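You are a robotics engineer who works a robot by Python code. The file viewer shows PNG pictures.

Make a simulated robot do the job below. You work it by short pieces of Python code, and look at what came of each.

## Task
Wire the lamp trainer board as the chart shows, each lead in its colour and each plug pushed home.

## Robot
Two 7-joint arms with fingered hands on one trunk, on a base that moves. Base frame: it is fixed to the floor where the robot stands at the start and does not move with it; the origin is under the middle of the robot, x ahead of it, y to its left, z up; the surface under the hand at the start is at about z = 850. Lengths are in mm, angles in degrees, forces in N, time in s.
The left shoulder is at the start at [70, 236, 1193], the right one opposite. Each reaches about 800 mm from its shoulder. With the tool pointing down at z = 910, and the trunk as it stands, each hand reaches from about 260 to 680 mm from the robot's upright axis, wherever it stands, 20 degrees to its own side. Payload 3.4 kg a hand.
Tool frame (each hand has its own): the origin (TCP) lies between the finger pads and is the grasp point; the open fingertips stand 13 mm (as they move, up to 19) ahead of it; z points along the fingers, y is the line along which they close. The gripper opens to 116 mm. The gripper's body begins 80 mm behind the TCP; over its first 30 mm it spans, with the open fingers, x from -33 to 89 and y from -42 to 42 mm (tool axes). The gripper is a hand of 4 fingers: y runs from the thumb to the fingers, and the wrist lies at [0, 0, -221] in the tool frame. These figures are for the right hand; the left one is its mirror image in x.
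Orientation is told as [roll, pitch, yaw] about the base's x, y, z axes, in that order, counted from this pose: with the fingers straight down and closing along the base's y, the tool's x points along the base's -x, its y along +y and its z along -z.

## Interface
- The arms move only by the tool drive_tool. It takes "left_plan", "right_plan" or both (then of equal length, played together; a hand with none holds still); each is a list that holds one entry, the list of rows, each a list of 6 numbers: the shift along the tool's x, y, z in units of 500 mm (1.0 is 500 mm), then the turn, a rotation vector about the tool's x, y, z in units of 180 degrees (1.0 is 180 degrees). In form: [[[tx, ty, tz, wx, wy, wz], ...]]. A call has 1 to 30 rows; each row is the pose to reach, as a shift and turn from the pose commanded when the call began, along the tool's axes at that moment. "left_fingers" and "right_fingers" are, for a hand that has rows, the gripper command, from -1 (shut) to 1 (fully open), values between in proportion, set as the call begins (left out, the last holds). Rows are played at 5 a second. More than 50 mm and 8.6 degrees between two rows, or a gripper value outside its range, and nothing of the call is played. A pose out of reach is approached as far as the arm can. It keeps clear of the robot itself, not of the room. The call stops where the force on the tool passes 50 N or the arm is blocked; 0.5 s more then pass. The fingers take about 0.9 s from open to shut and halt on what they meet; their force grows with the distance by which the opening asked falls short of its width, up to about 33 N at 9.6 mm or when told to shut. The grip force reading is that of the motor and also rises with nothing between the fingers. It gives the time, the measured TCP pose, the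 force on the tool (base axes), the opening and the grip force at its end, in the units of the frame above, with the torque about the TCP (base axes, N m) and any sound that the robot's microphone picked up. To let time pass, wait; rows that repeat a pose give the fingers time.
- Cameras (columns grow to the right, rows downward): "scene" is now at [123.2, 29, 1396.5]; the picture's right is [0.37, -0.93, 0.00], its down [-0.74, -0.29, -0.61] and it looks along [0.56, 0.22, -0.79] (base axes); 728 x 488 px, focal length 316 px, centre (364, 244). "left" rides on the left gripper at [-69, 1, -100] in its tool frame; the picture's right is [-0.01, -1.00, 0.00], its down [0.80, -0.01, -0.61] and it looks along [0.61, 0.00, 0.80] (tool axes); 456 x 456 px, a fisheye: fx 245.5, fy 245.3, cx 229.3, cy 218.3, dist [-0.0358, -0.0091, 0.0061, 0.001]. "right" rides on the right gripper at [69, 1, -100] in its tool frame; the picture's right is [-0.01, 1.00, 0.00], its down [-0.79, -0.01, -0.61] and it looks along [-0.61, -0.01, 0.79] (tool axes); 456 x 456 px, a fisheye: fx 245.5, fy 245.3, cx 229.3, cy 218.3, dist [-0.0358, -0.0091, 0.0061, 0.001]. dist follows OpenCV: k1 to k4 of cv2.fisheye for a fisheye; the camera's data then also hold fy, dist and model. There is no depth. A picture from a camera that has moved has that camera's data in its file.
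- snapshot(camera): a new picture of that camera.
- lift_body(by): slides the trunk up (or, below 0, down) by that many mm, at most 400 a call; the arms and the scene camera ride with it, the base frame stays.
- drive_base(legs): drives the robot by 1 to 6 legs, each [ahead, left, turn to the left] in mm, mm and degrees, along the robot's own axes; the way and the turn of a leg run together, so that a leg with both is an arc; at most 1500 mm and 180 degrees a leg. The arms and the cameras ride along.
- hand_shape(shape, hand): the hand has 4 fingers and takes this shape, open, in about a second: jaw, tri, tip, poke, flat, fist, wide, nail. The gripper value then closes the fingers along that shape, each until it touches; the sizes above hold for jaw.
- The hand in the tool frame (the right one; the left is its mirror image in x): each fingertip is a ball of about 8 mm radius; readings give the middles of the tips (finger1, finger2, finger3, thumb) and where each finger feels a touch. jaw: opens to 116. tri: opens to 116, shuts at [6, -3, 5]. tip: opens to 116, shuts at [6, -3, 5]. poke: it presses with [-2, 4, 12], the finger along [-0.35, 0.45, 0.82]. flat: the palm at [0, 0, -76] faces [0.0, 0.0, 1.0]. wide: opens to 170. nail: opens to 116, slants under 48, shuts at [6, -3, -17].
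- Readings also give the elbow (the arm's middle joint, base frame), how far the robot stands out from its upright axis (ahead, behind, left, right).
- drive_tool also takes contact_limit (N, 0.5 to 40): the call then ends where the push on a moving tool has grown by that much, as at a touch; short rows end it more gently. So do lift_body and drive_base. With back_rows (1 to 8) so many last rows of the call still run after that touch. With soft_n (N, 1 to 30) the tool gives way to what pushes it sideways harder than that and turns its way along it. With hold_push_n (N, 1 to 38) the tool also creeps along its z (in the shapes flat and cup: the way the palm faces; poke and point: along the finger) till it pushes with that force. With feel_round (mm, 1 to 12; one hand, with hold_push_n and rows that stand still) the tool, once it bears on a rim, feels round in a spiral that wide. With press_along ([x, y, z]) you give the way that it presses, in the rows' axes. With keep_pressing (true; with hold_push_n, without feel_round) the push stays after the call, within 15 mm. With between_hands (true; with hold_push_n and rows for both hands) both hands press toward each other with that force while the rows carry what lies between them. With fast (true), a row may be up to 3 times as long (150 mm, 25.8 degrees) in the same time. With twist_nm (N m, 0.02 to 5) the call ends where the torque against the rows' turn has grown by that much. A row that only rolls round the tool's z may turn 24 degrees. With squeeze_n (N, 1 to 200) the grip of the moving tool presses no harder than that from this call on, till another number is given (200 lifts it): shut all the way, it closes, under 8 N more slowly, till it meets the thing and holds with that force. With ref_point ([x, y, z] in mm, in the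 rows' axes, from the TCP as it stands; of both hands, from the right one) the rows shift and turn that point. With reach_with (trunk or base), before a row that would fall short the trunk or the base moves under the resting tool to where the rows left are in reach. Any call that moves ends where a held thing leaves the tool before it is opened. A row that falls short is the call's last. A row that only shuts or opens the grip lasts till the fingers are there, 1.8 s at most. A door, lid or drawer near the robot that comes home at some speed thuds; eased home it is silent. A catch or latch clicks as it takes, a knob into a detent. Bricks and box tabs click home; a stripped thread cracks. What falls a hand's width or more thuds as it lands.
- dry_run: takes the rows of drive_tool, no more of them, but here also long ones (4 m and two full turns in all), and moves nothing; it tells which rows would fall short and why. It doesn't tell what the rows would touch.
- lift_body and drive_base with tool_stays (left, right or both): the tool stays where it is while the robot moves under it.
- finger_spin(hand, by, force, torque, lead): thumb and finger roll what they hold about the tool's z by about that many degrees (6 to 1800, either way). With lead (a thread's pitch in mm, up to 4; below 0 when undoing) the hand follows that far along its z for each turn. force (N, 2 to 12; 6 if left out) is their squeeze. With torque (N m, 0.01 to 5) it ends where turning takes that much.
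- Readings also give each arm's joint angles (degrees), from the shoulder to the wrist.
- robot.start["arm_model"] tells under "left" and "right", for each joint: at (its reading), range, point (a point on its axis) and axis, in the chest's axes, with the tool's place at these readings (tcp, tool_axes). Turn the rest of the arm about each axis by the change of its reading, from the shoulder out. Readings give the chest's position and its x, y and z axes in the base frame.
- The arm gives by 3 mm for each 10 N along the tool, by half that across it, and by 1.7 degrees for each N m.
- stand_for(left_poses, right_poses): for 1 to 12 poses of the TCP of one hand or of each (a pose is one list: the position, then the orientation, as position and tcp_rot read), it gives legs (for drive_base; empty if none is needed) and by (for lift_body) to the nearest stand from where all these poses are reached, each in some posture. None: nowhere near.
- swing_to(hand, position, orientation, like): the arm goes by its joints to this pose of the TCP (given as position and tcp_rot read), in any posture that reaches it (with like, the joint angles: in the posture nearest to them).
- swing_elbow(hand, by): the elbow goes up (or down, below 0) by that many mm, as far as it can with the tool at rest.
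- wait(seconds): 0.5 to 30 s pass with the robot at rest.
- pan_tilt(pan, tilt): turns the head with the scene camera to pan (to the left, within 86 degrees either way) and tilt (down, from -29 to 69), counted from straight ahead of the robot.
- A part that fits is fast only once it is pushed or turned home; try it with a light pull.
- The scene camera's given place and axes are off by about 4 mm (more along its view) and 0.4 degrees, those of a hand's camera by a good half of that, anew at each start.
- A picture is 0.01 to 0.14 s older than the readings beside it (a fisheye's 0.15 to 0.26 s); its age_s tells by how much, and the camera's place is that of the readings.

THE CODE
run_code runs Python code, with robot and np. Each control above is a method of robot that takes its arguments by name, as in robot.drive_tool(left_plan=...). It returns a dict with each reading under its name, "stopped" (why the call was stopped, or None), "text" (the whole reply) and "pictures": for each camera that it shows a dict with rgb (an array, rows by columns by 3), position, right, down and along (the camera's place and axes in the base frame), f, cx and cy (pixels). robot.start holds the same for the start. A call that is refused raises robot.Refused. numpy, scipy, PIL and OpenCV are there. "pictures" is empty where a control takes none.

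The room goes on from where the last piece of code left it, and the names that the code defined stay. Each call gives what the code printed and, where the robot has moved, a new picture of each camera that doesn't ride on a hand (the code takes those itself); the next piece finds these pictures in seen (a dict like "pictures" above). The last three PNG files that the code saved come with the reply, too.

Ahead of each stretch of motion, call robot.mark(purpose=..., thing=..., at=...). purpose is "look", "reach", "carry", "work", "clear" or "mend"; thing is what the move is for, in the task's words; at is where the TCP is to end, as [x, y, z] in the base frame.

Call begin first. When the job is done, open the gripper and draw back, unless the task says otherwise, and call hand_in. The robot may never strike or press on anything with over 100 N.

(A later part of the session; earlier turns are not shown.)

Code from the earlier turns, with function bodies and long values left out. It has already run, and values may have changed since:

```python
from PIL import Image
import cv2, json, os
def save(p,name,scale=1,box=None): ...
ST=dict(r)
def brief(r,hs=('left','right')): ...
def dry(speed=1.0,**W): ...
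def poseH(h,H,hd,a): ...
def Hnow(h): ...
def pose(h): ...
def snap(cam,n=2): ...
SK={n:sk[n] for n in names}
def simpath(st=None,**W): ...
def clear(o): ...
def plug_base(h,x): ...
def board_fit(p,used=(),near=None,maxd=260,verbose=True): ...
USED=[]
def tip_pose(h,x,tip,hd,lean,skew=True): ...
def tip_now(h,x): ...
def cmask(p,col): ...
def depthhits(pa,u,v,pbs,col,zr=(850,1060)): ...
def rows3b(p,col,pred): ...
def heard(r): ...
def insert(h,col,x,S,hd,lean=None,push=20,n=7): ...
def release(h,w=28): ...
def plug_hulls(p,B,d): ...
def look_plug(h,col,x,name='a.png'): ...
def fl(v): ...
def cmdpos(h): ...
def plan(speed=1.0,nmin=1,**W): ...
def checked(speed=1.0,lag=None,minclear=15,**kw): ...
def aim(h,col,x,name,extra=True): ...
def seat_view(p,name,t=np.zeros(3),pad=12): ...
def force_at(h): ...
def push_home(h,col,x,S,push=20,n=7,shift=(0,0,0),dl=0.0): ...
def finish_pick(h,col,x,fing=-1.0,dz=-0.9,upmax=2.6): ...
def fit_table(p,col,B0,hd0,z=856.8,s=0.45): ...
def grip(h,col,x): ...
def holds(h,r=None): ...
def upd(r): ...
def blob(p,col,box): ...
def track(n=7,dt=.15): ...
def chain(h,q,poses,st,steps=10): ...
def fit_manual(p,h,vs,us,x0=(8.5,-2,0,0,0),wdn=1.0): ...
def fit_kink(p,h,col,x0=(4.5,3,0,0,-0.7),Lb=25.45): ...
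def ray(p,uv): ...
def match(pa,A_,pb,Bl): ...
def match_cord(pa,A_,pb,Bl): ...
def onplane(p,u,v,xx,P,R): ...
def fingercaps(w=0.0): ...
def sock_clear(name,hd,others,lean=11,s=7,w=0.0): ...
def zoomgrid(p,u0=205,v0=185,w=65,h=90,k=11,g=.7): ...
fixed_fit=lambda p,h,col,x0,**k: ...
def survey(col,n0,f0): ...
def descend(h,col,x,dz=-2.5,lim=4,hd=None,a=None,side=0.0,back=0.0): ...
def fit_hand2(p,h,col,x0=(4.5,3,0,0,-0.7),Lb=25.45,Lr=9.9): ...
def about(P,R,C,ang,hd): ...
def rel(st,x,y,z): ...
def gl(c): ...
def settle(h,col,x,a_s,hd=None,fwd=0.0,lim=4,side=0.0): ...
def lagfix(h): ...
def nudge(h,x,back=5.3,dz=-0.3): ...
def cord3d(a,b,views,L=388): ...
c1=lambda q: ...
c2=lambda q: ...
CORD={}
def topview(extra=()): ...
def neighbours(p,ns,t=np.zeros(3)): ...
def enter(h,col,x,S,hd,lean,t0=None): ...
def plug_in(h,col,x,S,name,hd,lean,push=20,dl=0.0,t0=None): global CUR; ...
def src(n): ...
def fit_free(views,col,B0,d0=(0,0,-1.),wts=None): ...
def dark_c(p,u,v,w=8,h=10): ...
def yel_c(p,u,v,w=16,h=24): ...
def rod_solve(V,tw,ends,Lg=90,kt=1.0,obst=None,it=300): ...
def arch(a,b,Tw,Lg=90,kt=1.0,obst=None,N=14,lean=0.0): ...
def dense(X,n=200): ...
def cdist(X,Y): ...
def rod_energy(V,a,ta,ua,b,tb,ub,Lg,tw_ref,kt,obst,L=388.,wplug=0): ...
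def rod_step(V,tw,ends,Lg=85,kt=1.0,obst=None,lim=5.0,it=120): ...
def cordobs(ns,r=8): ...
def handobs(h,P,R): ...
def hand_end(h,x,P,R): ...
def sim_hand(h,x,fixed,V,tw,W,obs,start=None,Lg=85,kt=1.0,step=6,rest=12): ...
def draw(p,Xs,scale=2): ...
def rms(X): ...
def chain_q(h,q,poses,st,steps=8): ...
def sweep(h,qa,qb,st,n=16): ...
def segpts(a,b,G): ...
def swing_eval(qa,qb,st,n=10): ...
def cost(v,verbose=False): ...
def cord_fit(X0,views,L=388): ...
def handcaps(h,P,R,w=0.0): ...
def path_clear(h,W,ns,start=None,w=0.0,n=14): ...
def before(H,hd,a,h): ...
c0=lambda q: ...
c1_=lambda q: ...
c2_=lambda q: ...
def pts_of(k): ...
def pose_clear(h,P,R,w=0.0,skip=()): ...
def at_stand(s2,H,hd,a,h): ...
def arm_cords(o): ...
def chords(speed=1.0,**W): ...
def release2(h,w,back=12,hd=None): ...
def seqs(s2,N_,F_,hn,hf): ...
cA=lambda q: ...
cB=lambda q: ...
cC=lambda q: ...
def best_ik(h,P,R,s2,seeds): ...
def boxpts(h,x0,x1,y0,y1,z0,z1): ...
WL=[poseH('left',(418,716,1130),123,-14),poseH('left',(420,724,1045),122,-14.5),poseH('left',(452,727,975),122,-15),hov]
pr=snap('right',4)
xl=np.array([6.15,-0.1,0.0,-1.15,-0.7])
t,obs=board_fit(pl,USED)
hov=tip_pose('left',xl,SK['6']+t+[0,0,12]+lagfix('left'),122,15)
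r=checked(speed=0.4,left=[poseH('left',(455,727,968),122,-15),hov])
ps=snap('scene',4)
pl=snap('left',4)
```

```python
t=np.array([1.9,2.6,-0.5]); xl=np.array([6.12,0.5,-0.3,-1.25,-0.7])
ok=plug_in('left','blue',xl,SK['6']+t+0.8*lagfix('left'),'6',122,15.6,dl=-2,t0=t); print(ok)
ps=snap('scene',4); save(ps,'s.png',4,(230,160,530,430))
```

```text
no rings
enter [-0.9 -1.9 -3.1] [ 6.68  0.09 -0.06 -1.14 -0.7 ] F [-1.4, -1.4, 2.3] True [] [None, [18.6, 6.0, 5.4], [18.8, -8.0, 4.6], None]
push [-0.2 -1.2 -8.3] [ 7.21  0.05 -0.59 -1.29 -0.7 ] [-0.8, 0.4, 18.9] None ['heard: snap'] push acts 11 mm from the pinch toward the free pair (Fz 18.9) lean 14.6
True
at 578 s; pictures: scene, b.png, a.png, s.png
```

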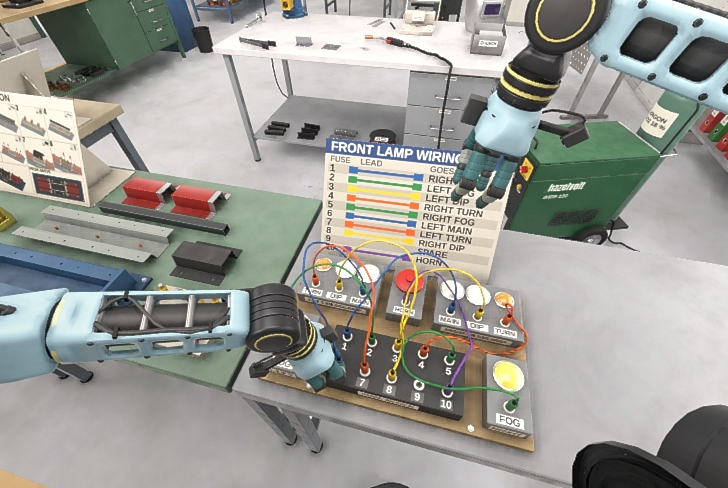

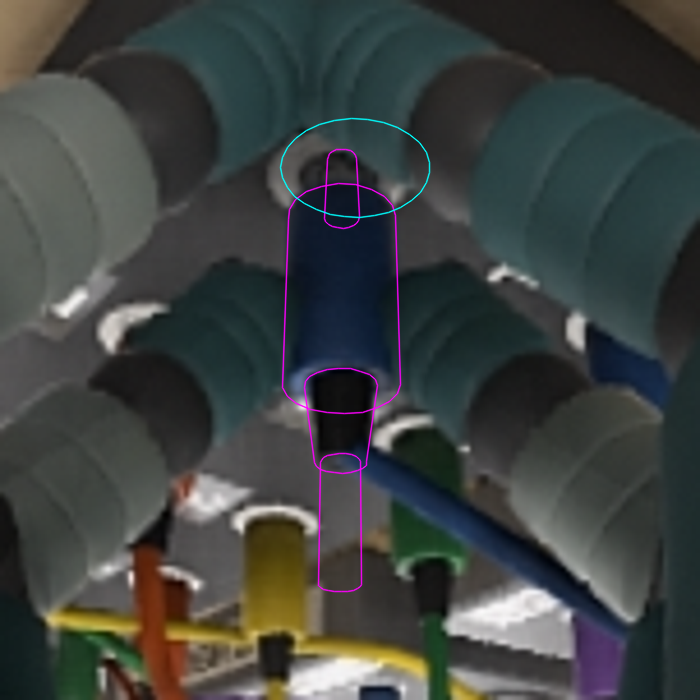

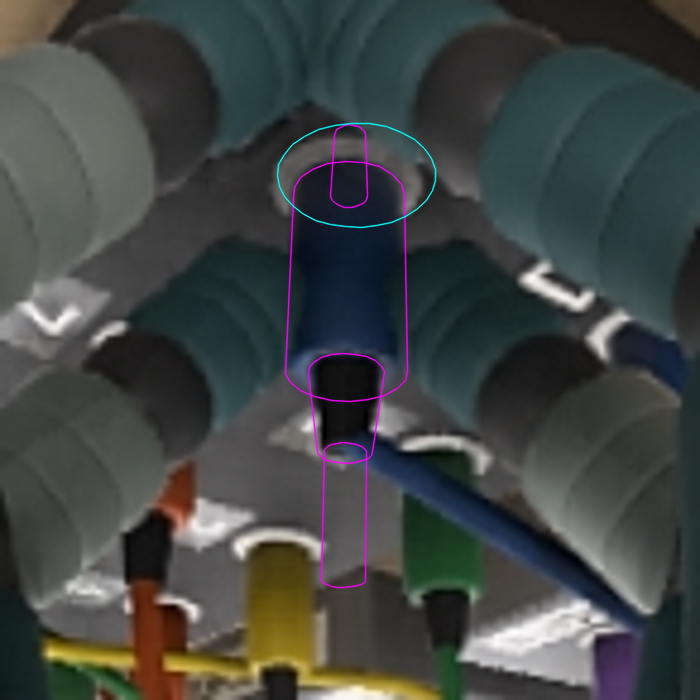

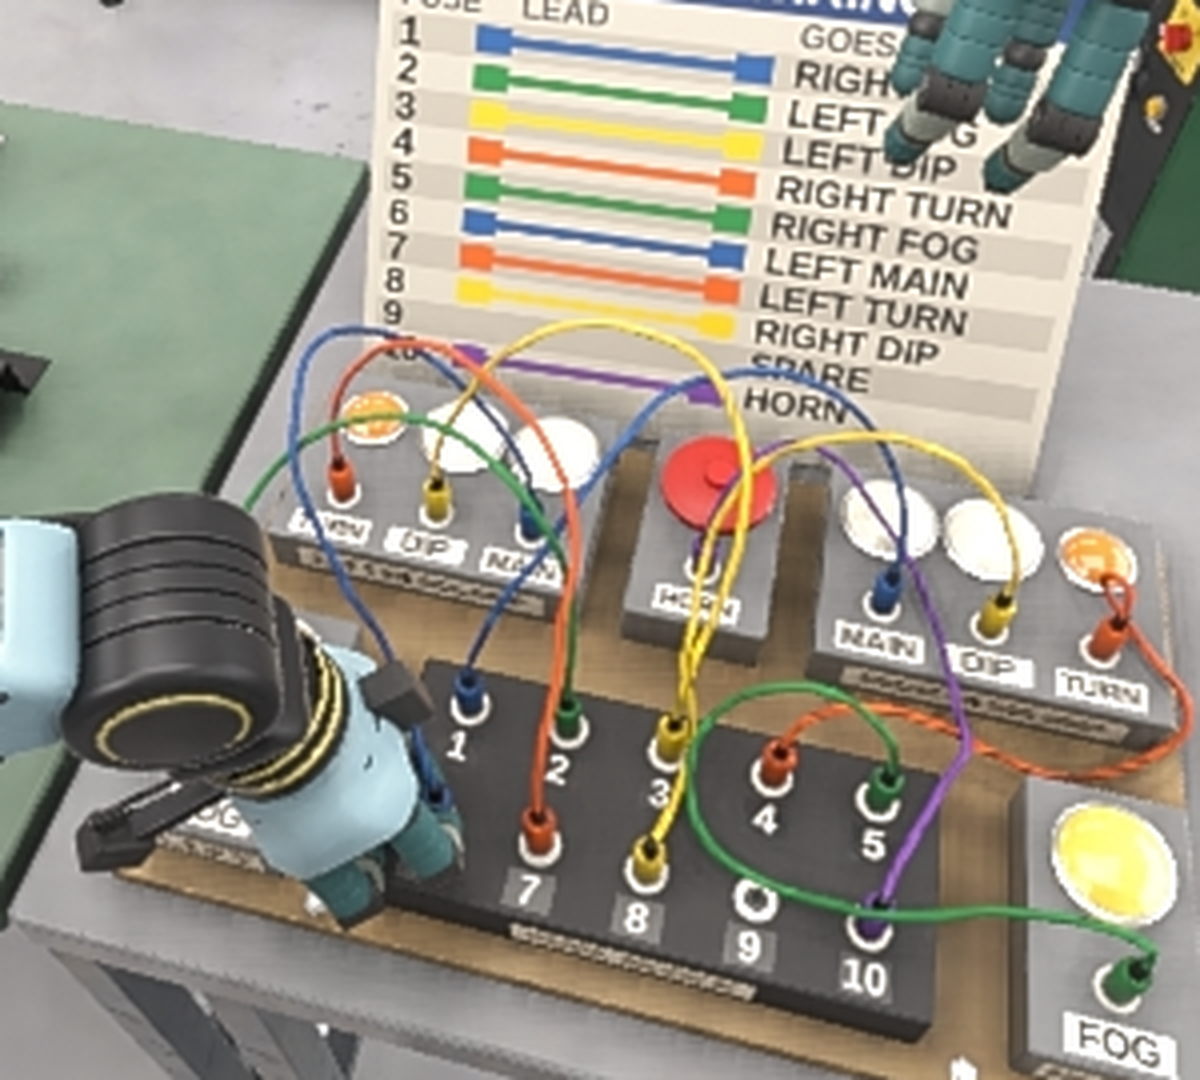

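```python
print(ST['left_touch'], ST['left_wrist_force'], ST['left_ft_torque'])
P,R=pose('left'); print([np.round(P+R@np.array(q),1) for q in ST['left_fingertips']])
pl=snap('left',4); x2,e=fit_hand2(pl,'left','blue',(7.2,0,-.5,-1.3,-.7)); print(x2,e,tip_now('left',x2)-SK['6'],plug_base('left',x2))
Image.fromarray(np.hstack([zoomgrid(pl),])).save('a.png')
Image.fromarray(neighbours(pl,['LF','6','2','3','LD'],t)).save('b.png')
```

```text
[None, [18.6, 6.3, 5.0], [19.3, -8.2, 4.5], None] [-0.8, 0.4, 18.9] [-0.14, -0.09, 0.05]
[array([441. , 755. , 910.4]), array([457.2, 722.4, 918.7]), array([476. , 733.4, 918.2]), array([448.4, 759.9, 911.2])]
[ 7.15  0.47 -0.58 -1.28 -0.7 ] [ 0.   -0.01  0.06 12.  ] [ 1.54  1.55 -8.82] (array([467.5 , 727.29, 926.64]), array([-0.02,  0.05, -1.  ]))
at 578 s; pictures: a.png, b.png
```

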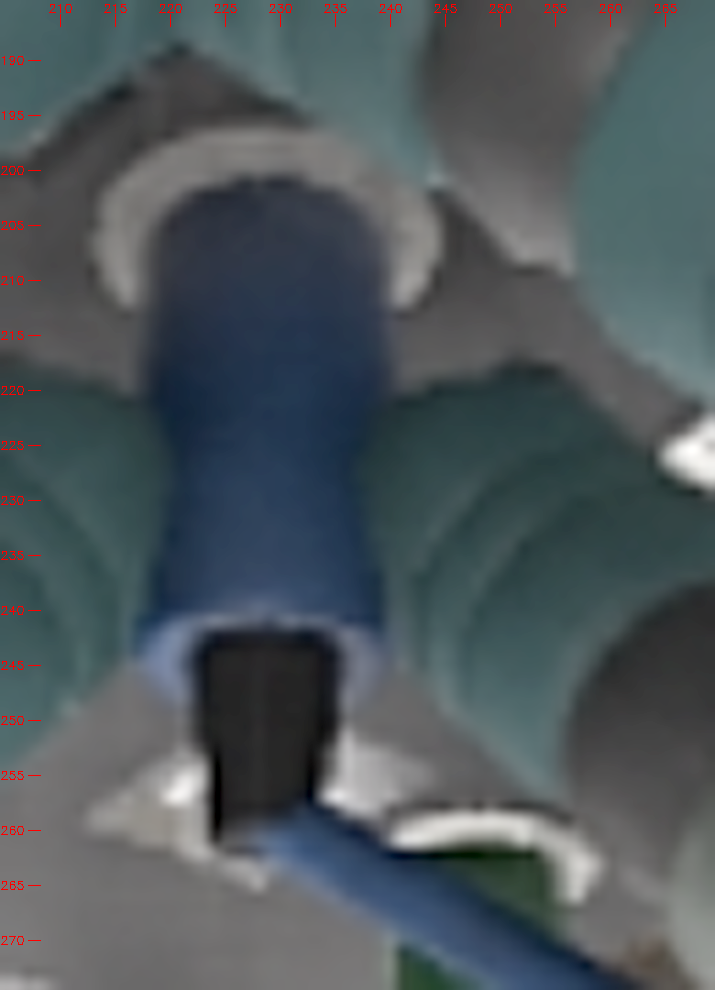

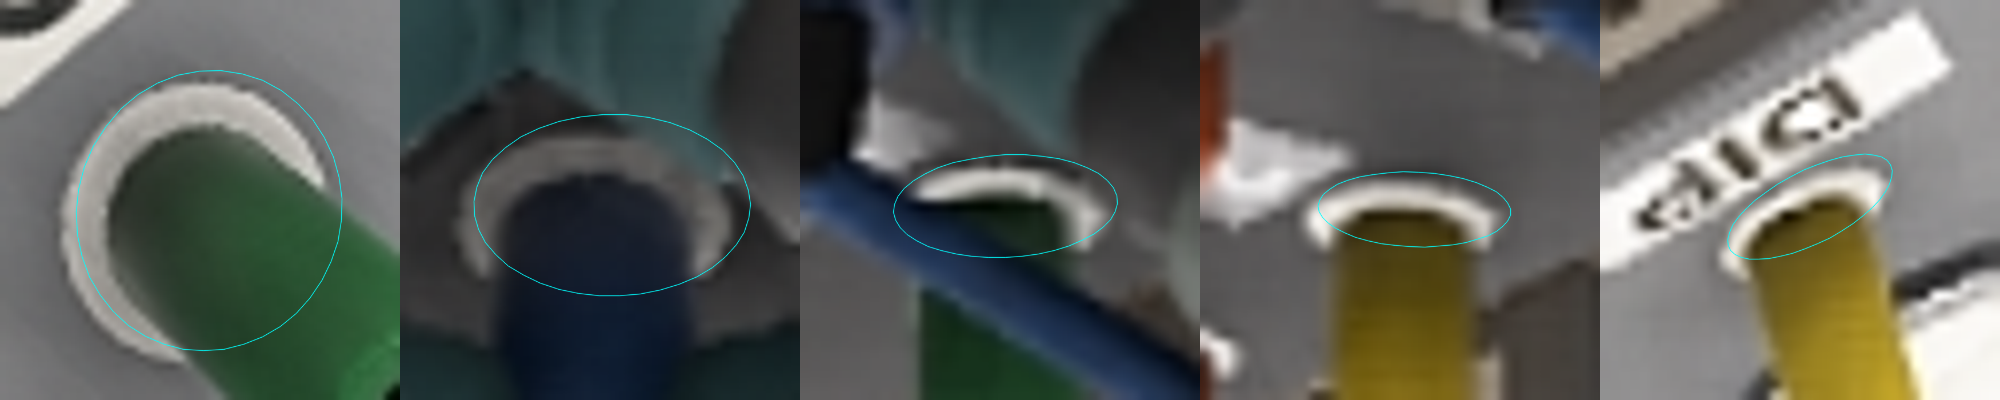

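```python
robot.mark(purpose="clear", thing="blue plug in fuse socket 6", at=[400,800,1140])
r=release2('left',22,back=22,hd=135); brief(r,['left'])
pl=snap('left',4); ps=snap('scene',4); save(ps,'s.png',4,(230,160,530,430)); save(pl,'h.png',2)
print(Hnow('left'))
```

```text
left [438.4, 762.6, 933.1] [0.1, 14.2, 122.0] F [0.3, -1.1, -0.3] w 22.2 g 0.2 q [85.0, 30.0, -110.0, 117.0, 72.0, -58.0, -80.0]
t 579.3 stopped None chest [122.7, 613.1, 1282.3] ["left joints allow a turn about the tool's z of: [90.0, -310.0]"]
[449.16 746.24 933.87]
at 579 s; pictures: scene, s.png, h.png
```

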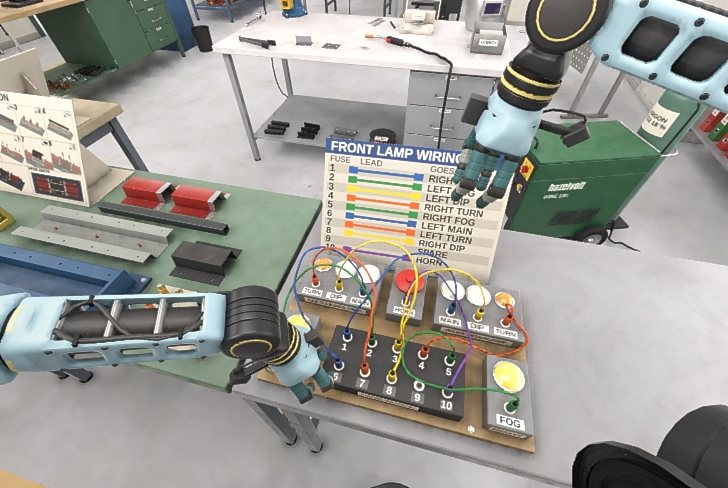

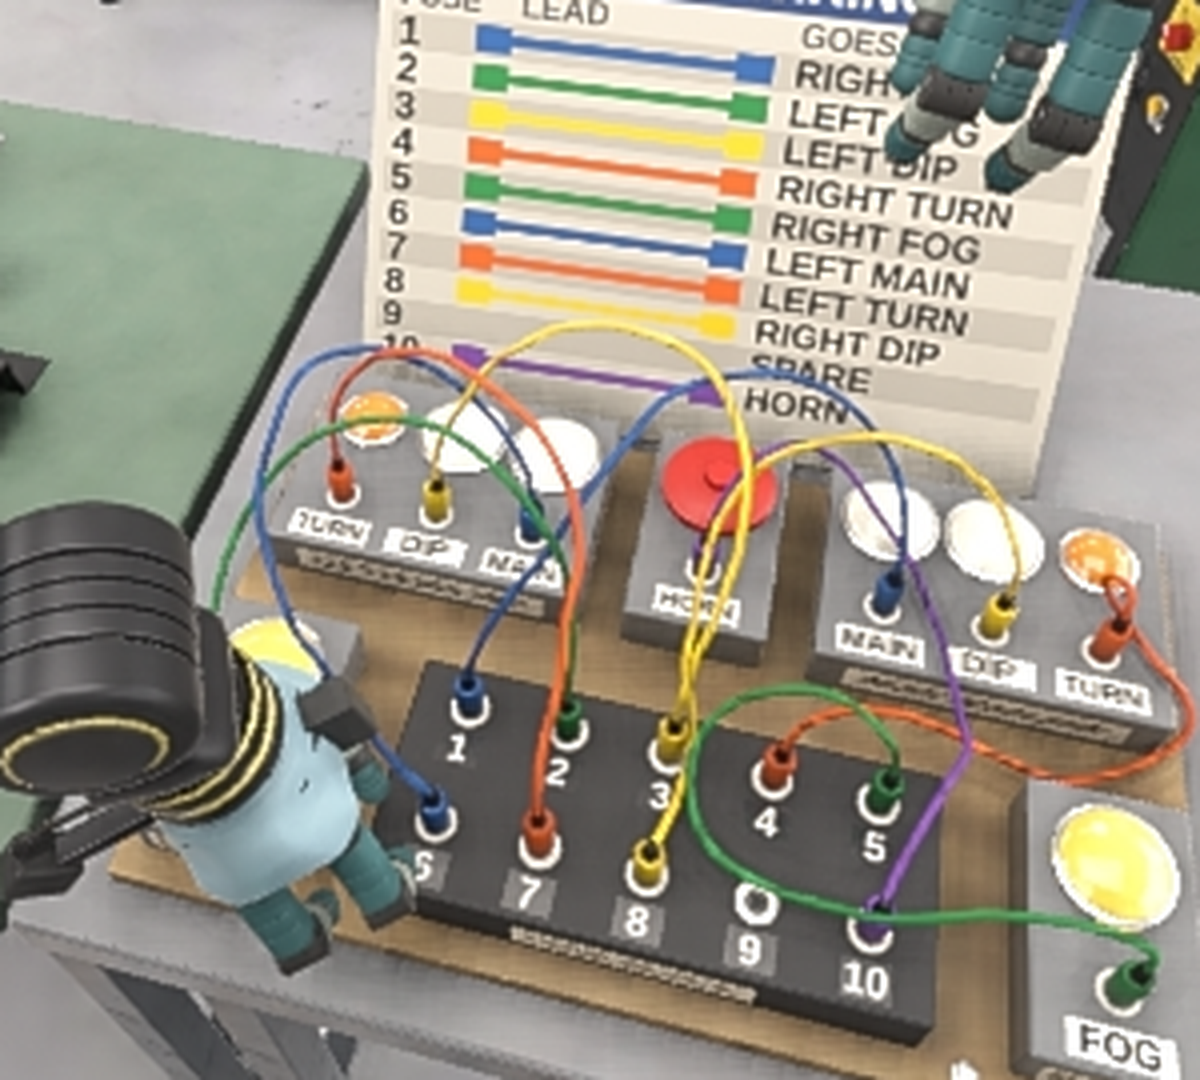

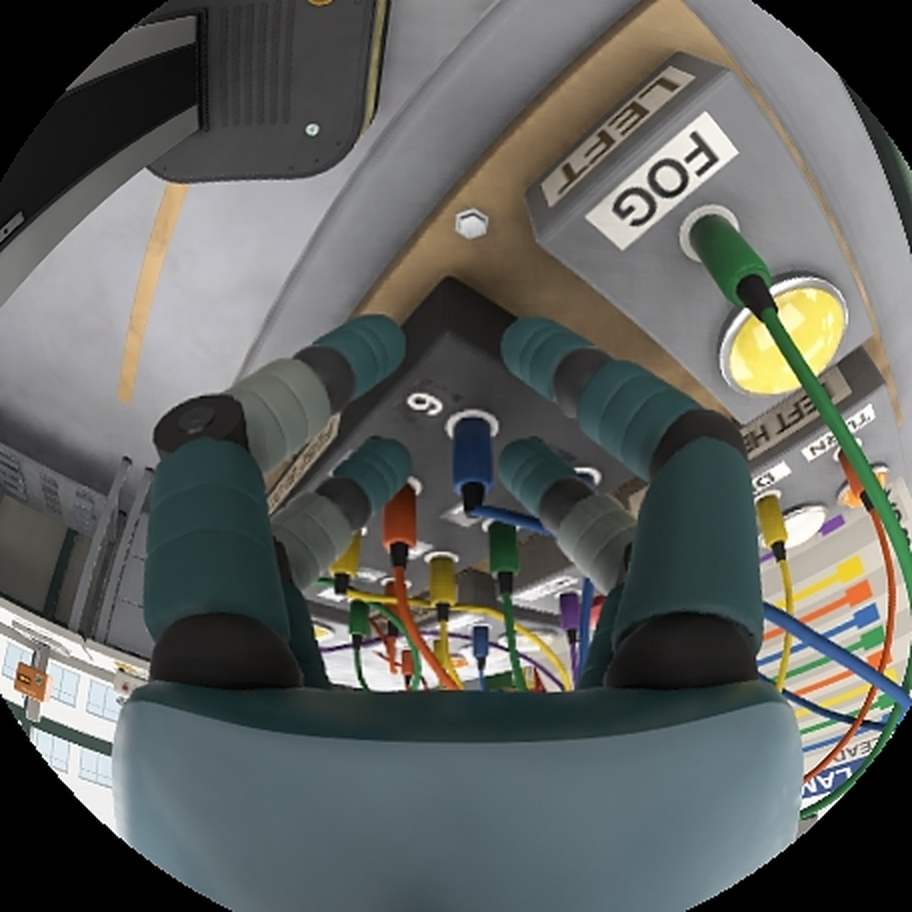

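```python
a_=SK['LM']+[0,0,35.2]; b_=SK['6']+[0,0,35.2]
qs=np.array([(525,480),(505,425),(470,385),(420,355),(370,347),(320,358),(285,395),(265,450),(258,510),(270,580),(300,640),(385,750),(420,785)],float)/4+[230,160]-.375
ql=np.array([(500,515),(535,525),(775,612),(840,655),(900,700),(775,682),(830,708),(875,722)],float)/2-.25
X0=dense(np.array([a_,a_+[0,15,50],[630,780,1030],[570,815,1040],[510,785,985],b_]),70)
Xb,e=cord_fit(X0,[(ps,qs),(pl,ql)]); print(e); print(np.round(Xb[::5])); CORD['b6']=Xb
Image.fromarray(draw(pl,[Xb,CORD['g2']],2)).save('b.png')
WL=[poseH('left',(412,746,948),122,-14),poseH('left',(395,758,1005),122,-14),poseH('left',(392,795,1085),120,-13),poseH('left',(395,850,1150),115,-12)]
path_clear('left',WL,['g2','b6','o7'],w=7,n=16)
o=simpath(left=WL); clear(o); dry(left=WL); print([int(a[2]) for a in o['left']])
```

```text
0.17126700319571656
[[ 628.  708.  935.]
 [ 637.  717.  962.]
 [ 645.  731.  985.]
 [ 649.  750. 1006.]
 [ 645.  773. 1023.]
 [ 633.  796. 1035.]
 [ 611.  812. 1040.]
 [ 585.  821. 1036.]
 [ 557.  821. 1027.]
 [ 534.  815. 1012.]
 [ 515.  803.  994.]
 [ 500.  788.  976.]
 [ 486.  768.  959.]
 [ 474.  746.  945.]]
g2 [18, 31, 46, 58, 67, 75, 75, 74, 76, 80, 88, 97, 104, 111, 120, 130]
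b6 [-3, 14, 32, 46, 59, 71, 83, 94, 105, 116, 127, 137, 147, 158, 168, 179]
o7 [54, 64, 73, 80, 89, 99, 110, 123, 136, 151, 166, 182, 197, 213, 229, 245]
left max err 0.0 min margin 7 end q [ 102.   58.  -85.  130.  108.  -86. -105.] elbow [ 151. 1120. 1322.]
clearance [278. 286. 281. 285. 293. 305. 313.]
7 every row is in reach
left fingertips at the last pose, as now bent (base frame): [[364.0, 872.0, 1142.0], [380.0, 839.0, 1151.0], [415.0, 855.0, 1150.0], [399.0, 888.0, 1142.0]]
[20, 12, 8, 7, 8, 11, 13]
at 579 s; pictures: scene, b.png
```

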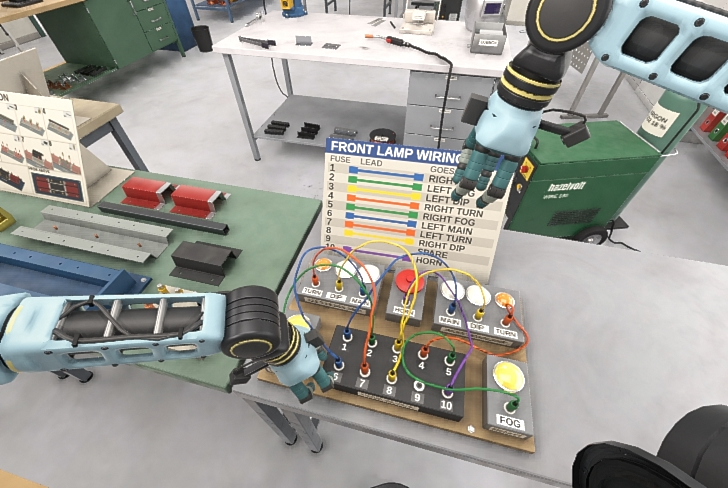

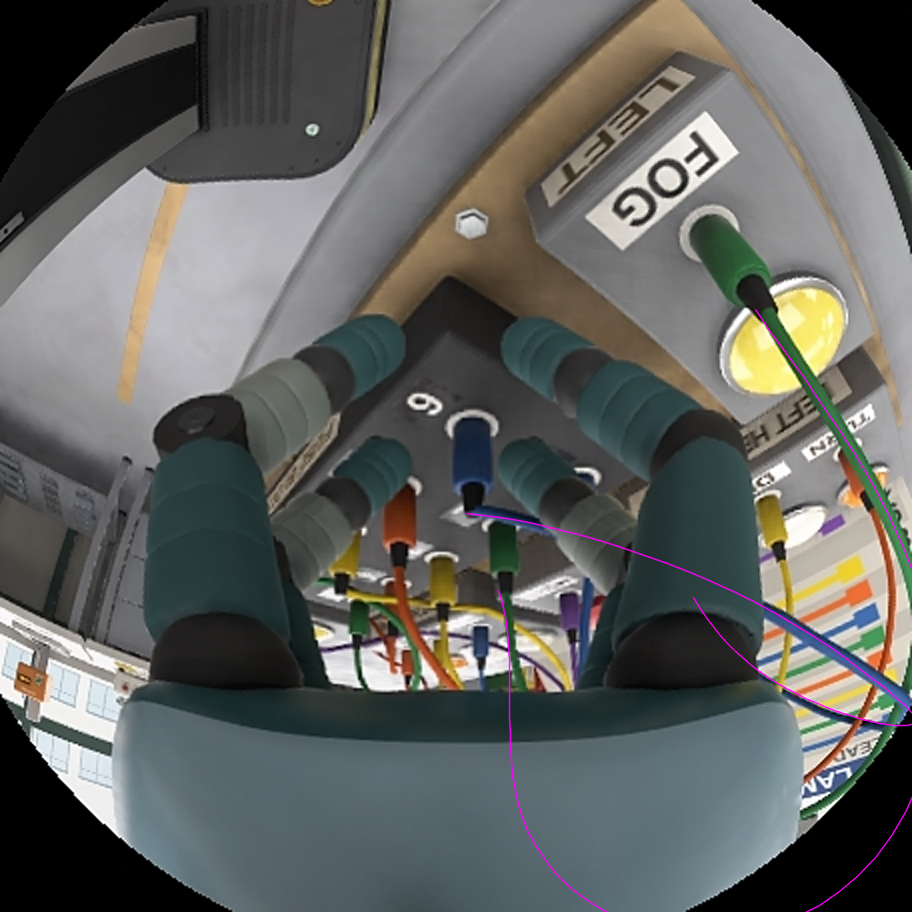

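```python
pl_close=pl
WL=[poseH('left',(412,746,948),122,-14),poseH('left',(400,760,1005),122,-14),poseH('left',(400,795,1080),120,-13),poseH('left',(405,840,1140),116,-12)]
r=checked(speed=0.7,left=WL); print(heard(r))
pl=snap('left',4); pr=snap('right',4); ps=snap('scene',6); save(ps,'s.png',5,(250,220,550,460)); save(pl,'h.png',2); save(pr,'r.png',2)
```

```text
left [399.2, 855.3, 1141.7] [0.1, 12.0, 116.1] F [-0.2, 0.3, -0.3] w 21.6 g 0.1 q [107.0, 54.0, -92.0, 129.0, 108.0, -81.0, -102.0]
t 581.7 stopped None chest [122.5, 613.2, 1283.4] ["left joints allow a turn about the tool's z of: [70.0, -300.0]"]
[]
at 582 s; pictures: scene, s.png, h.png, r.png
```

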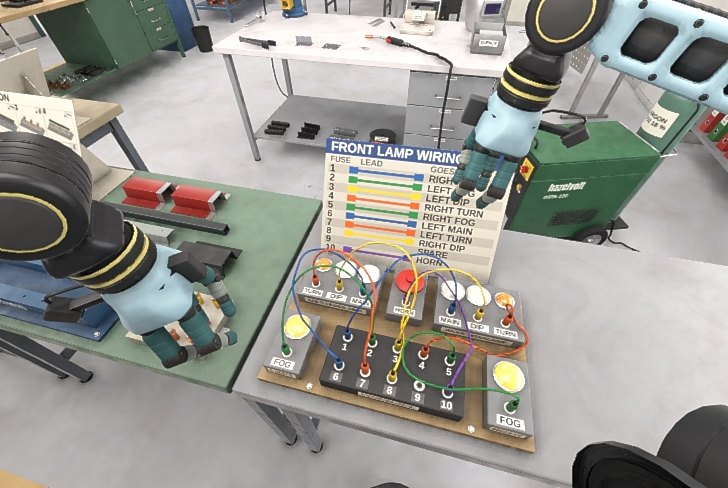

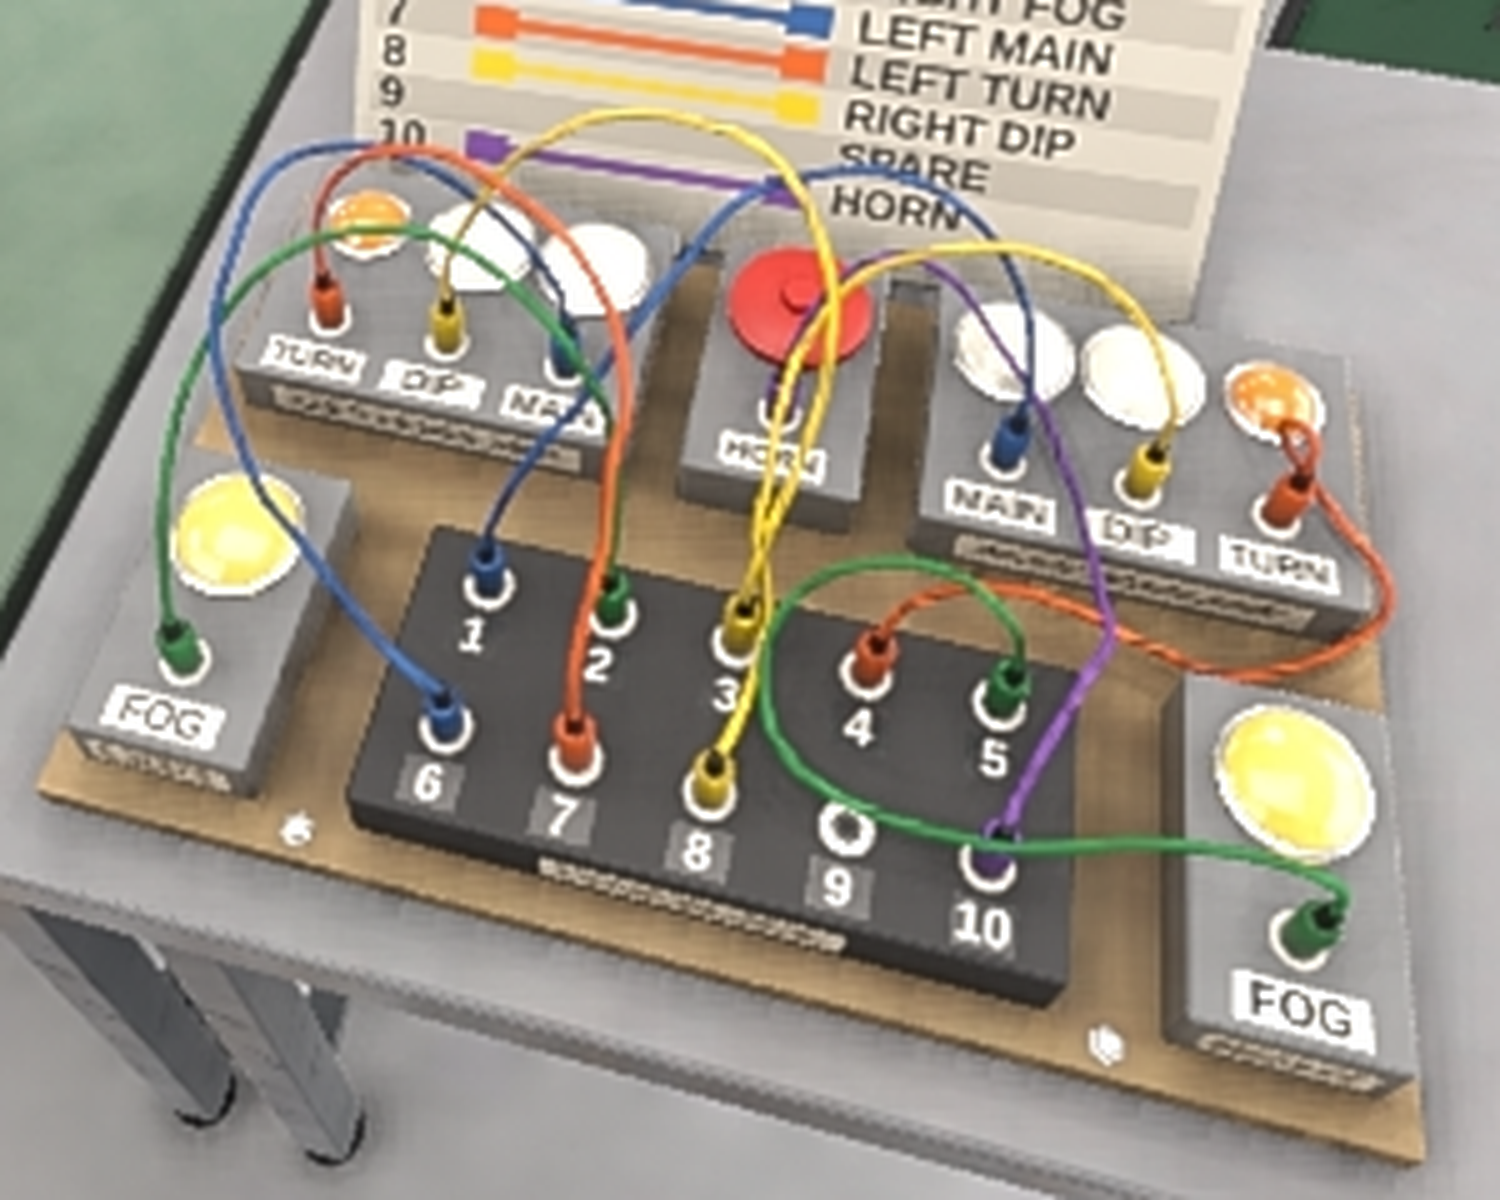

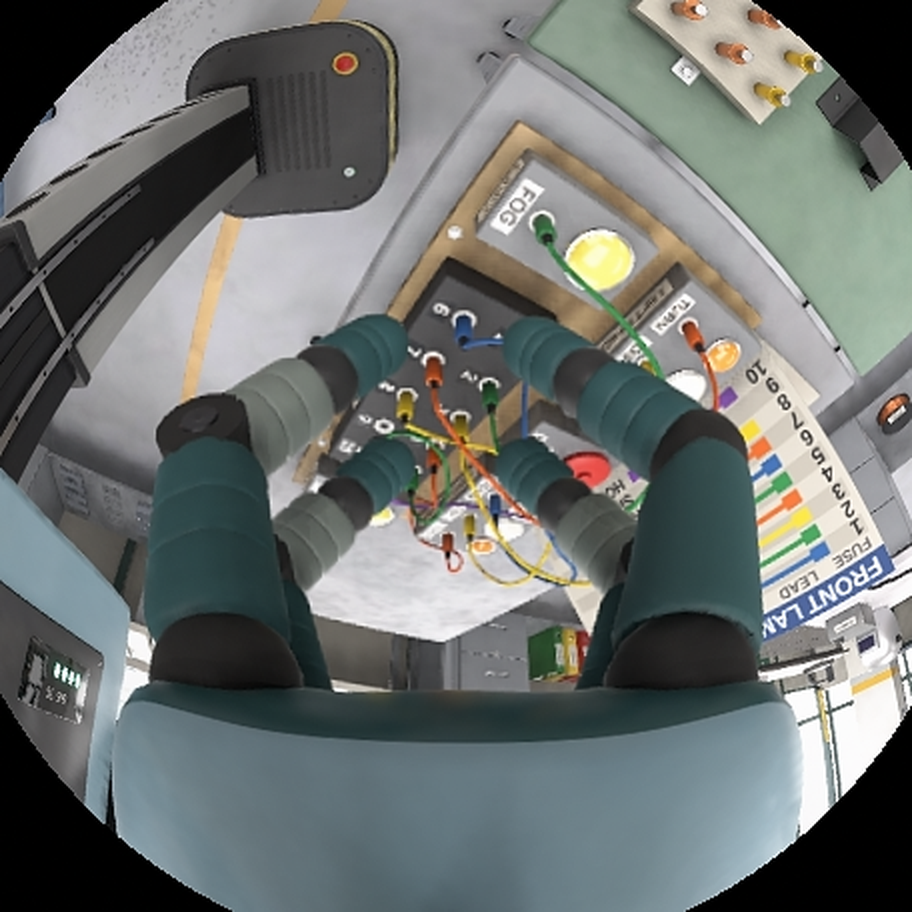

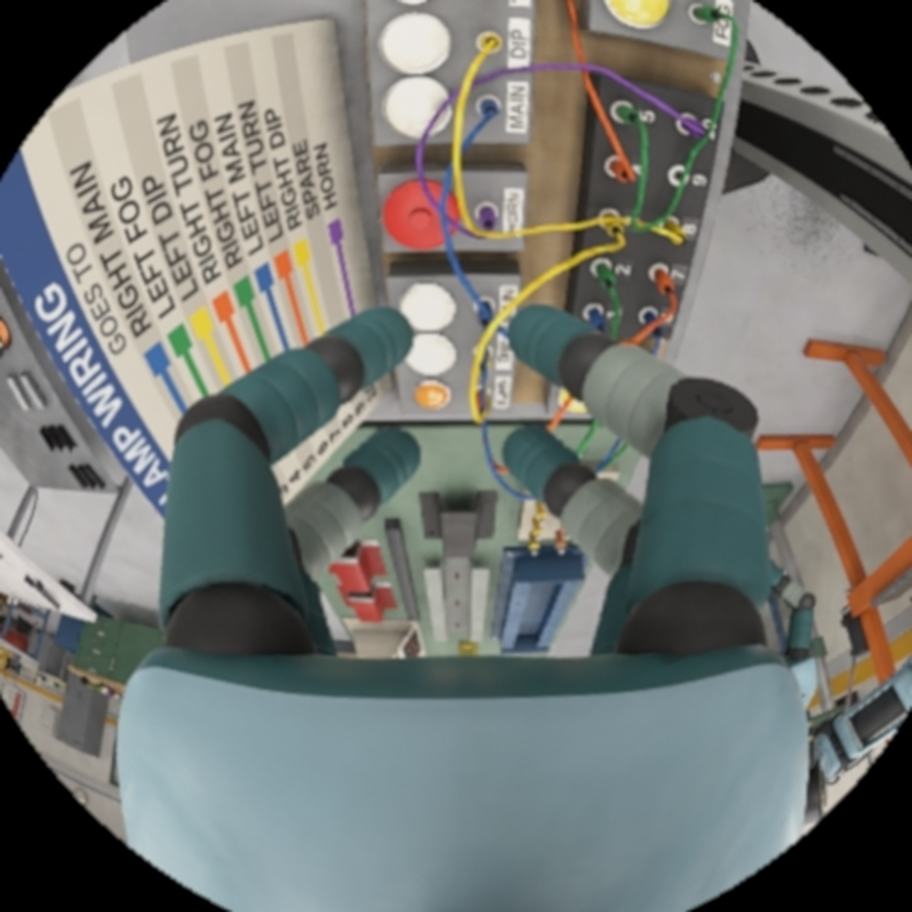

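```python
ps=snap('scene',8)
t_s,obs=board_fit(ps,USED,maxd=2000) if False else (np.array([-0.5,0.2,0]),None)
def tile(ims,n,k=330):
    ims=[cv2.resize(a,(k,k),interpolation=cv2.INTER_AREA) for a in ims]
    while len(ims)%n: ims.append(np.zeros_like(ims[0]))
    return np.vstack([np.hstack(ims[i:i+n]) for i in range(0,len(ims),n)])
def lab(im,s): im=im.copy(); cv2.putText(im,s,(15,60),0,2,(255,255,255),4); return im
print(USED,len(USED))
Image.fromarray(tile([lab(seat_view(ps,n,t_s,pad=4),n) for n in ['1','2','3','4','5','6','7','8','10','LF','LT','LD','LM','H','RM','RD','RT','RF']],6)).save('a.png')
Image.fromarray(tile([lab(seat_view(pl_close,n,np.array([1.5,2.0,0]),pad=6),n) for n in ['6','7','2','3','LF','LD','LT','H']],4,480)).save('b.png')
```

```text
['4', 'RT', '2', 'LF', '10', 'H', 'RF', '5', 'RM', '1', '7', 'LD', '3', 'LT', '8', 'RD', 'LM', '6'] 18
at 582 s; pictures: a.png, b.png
```

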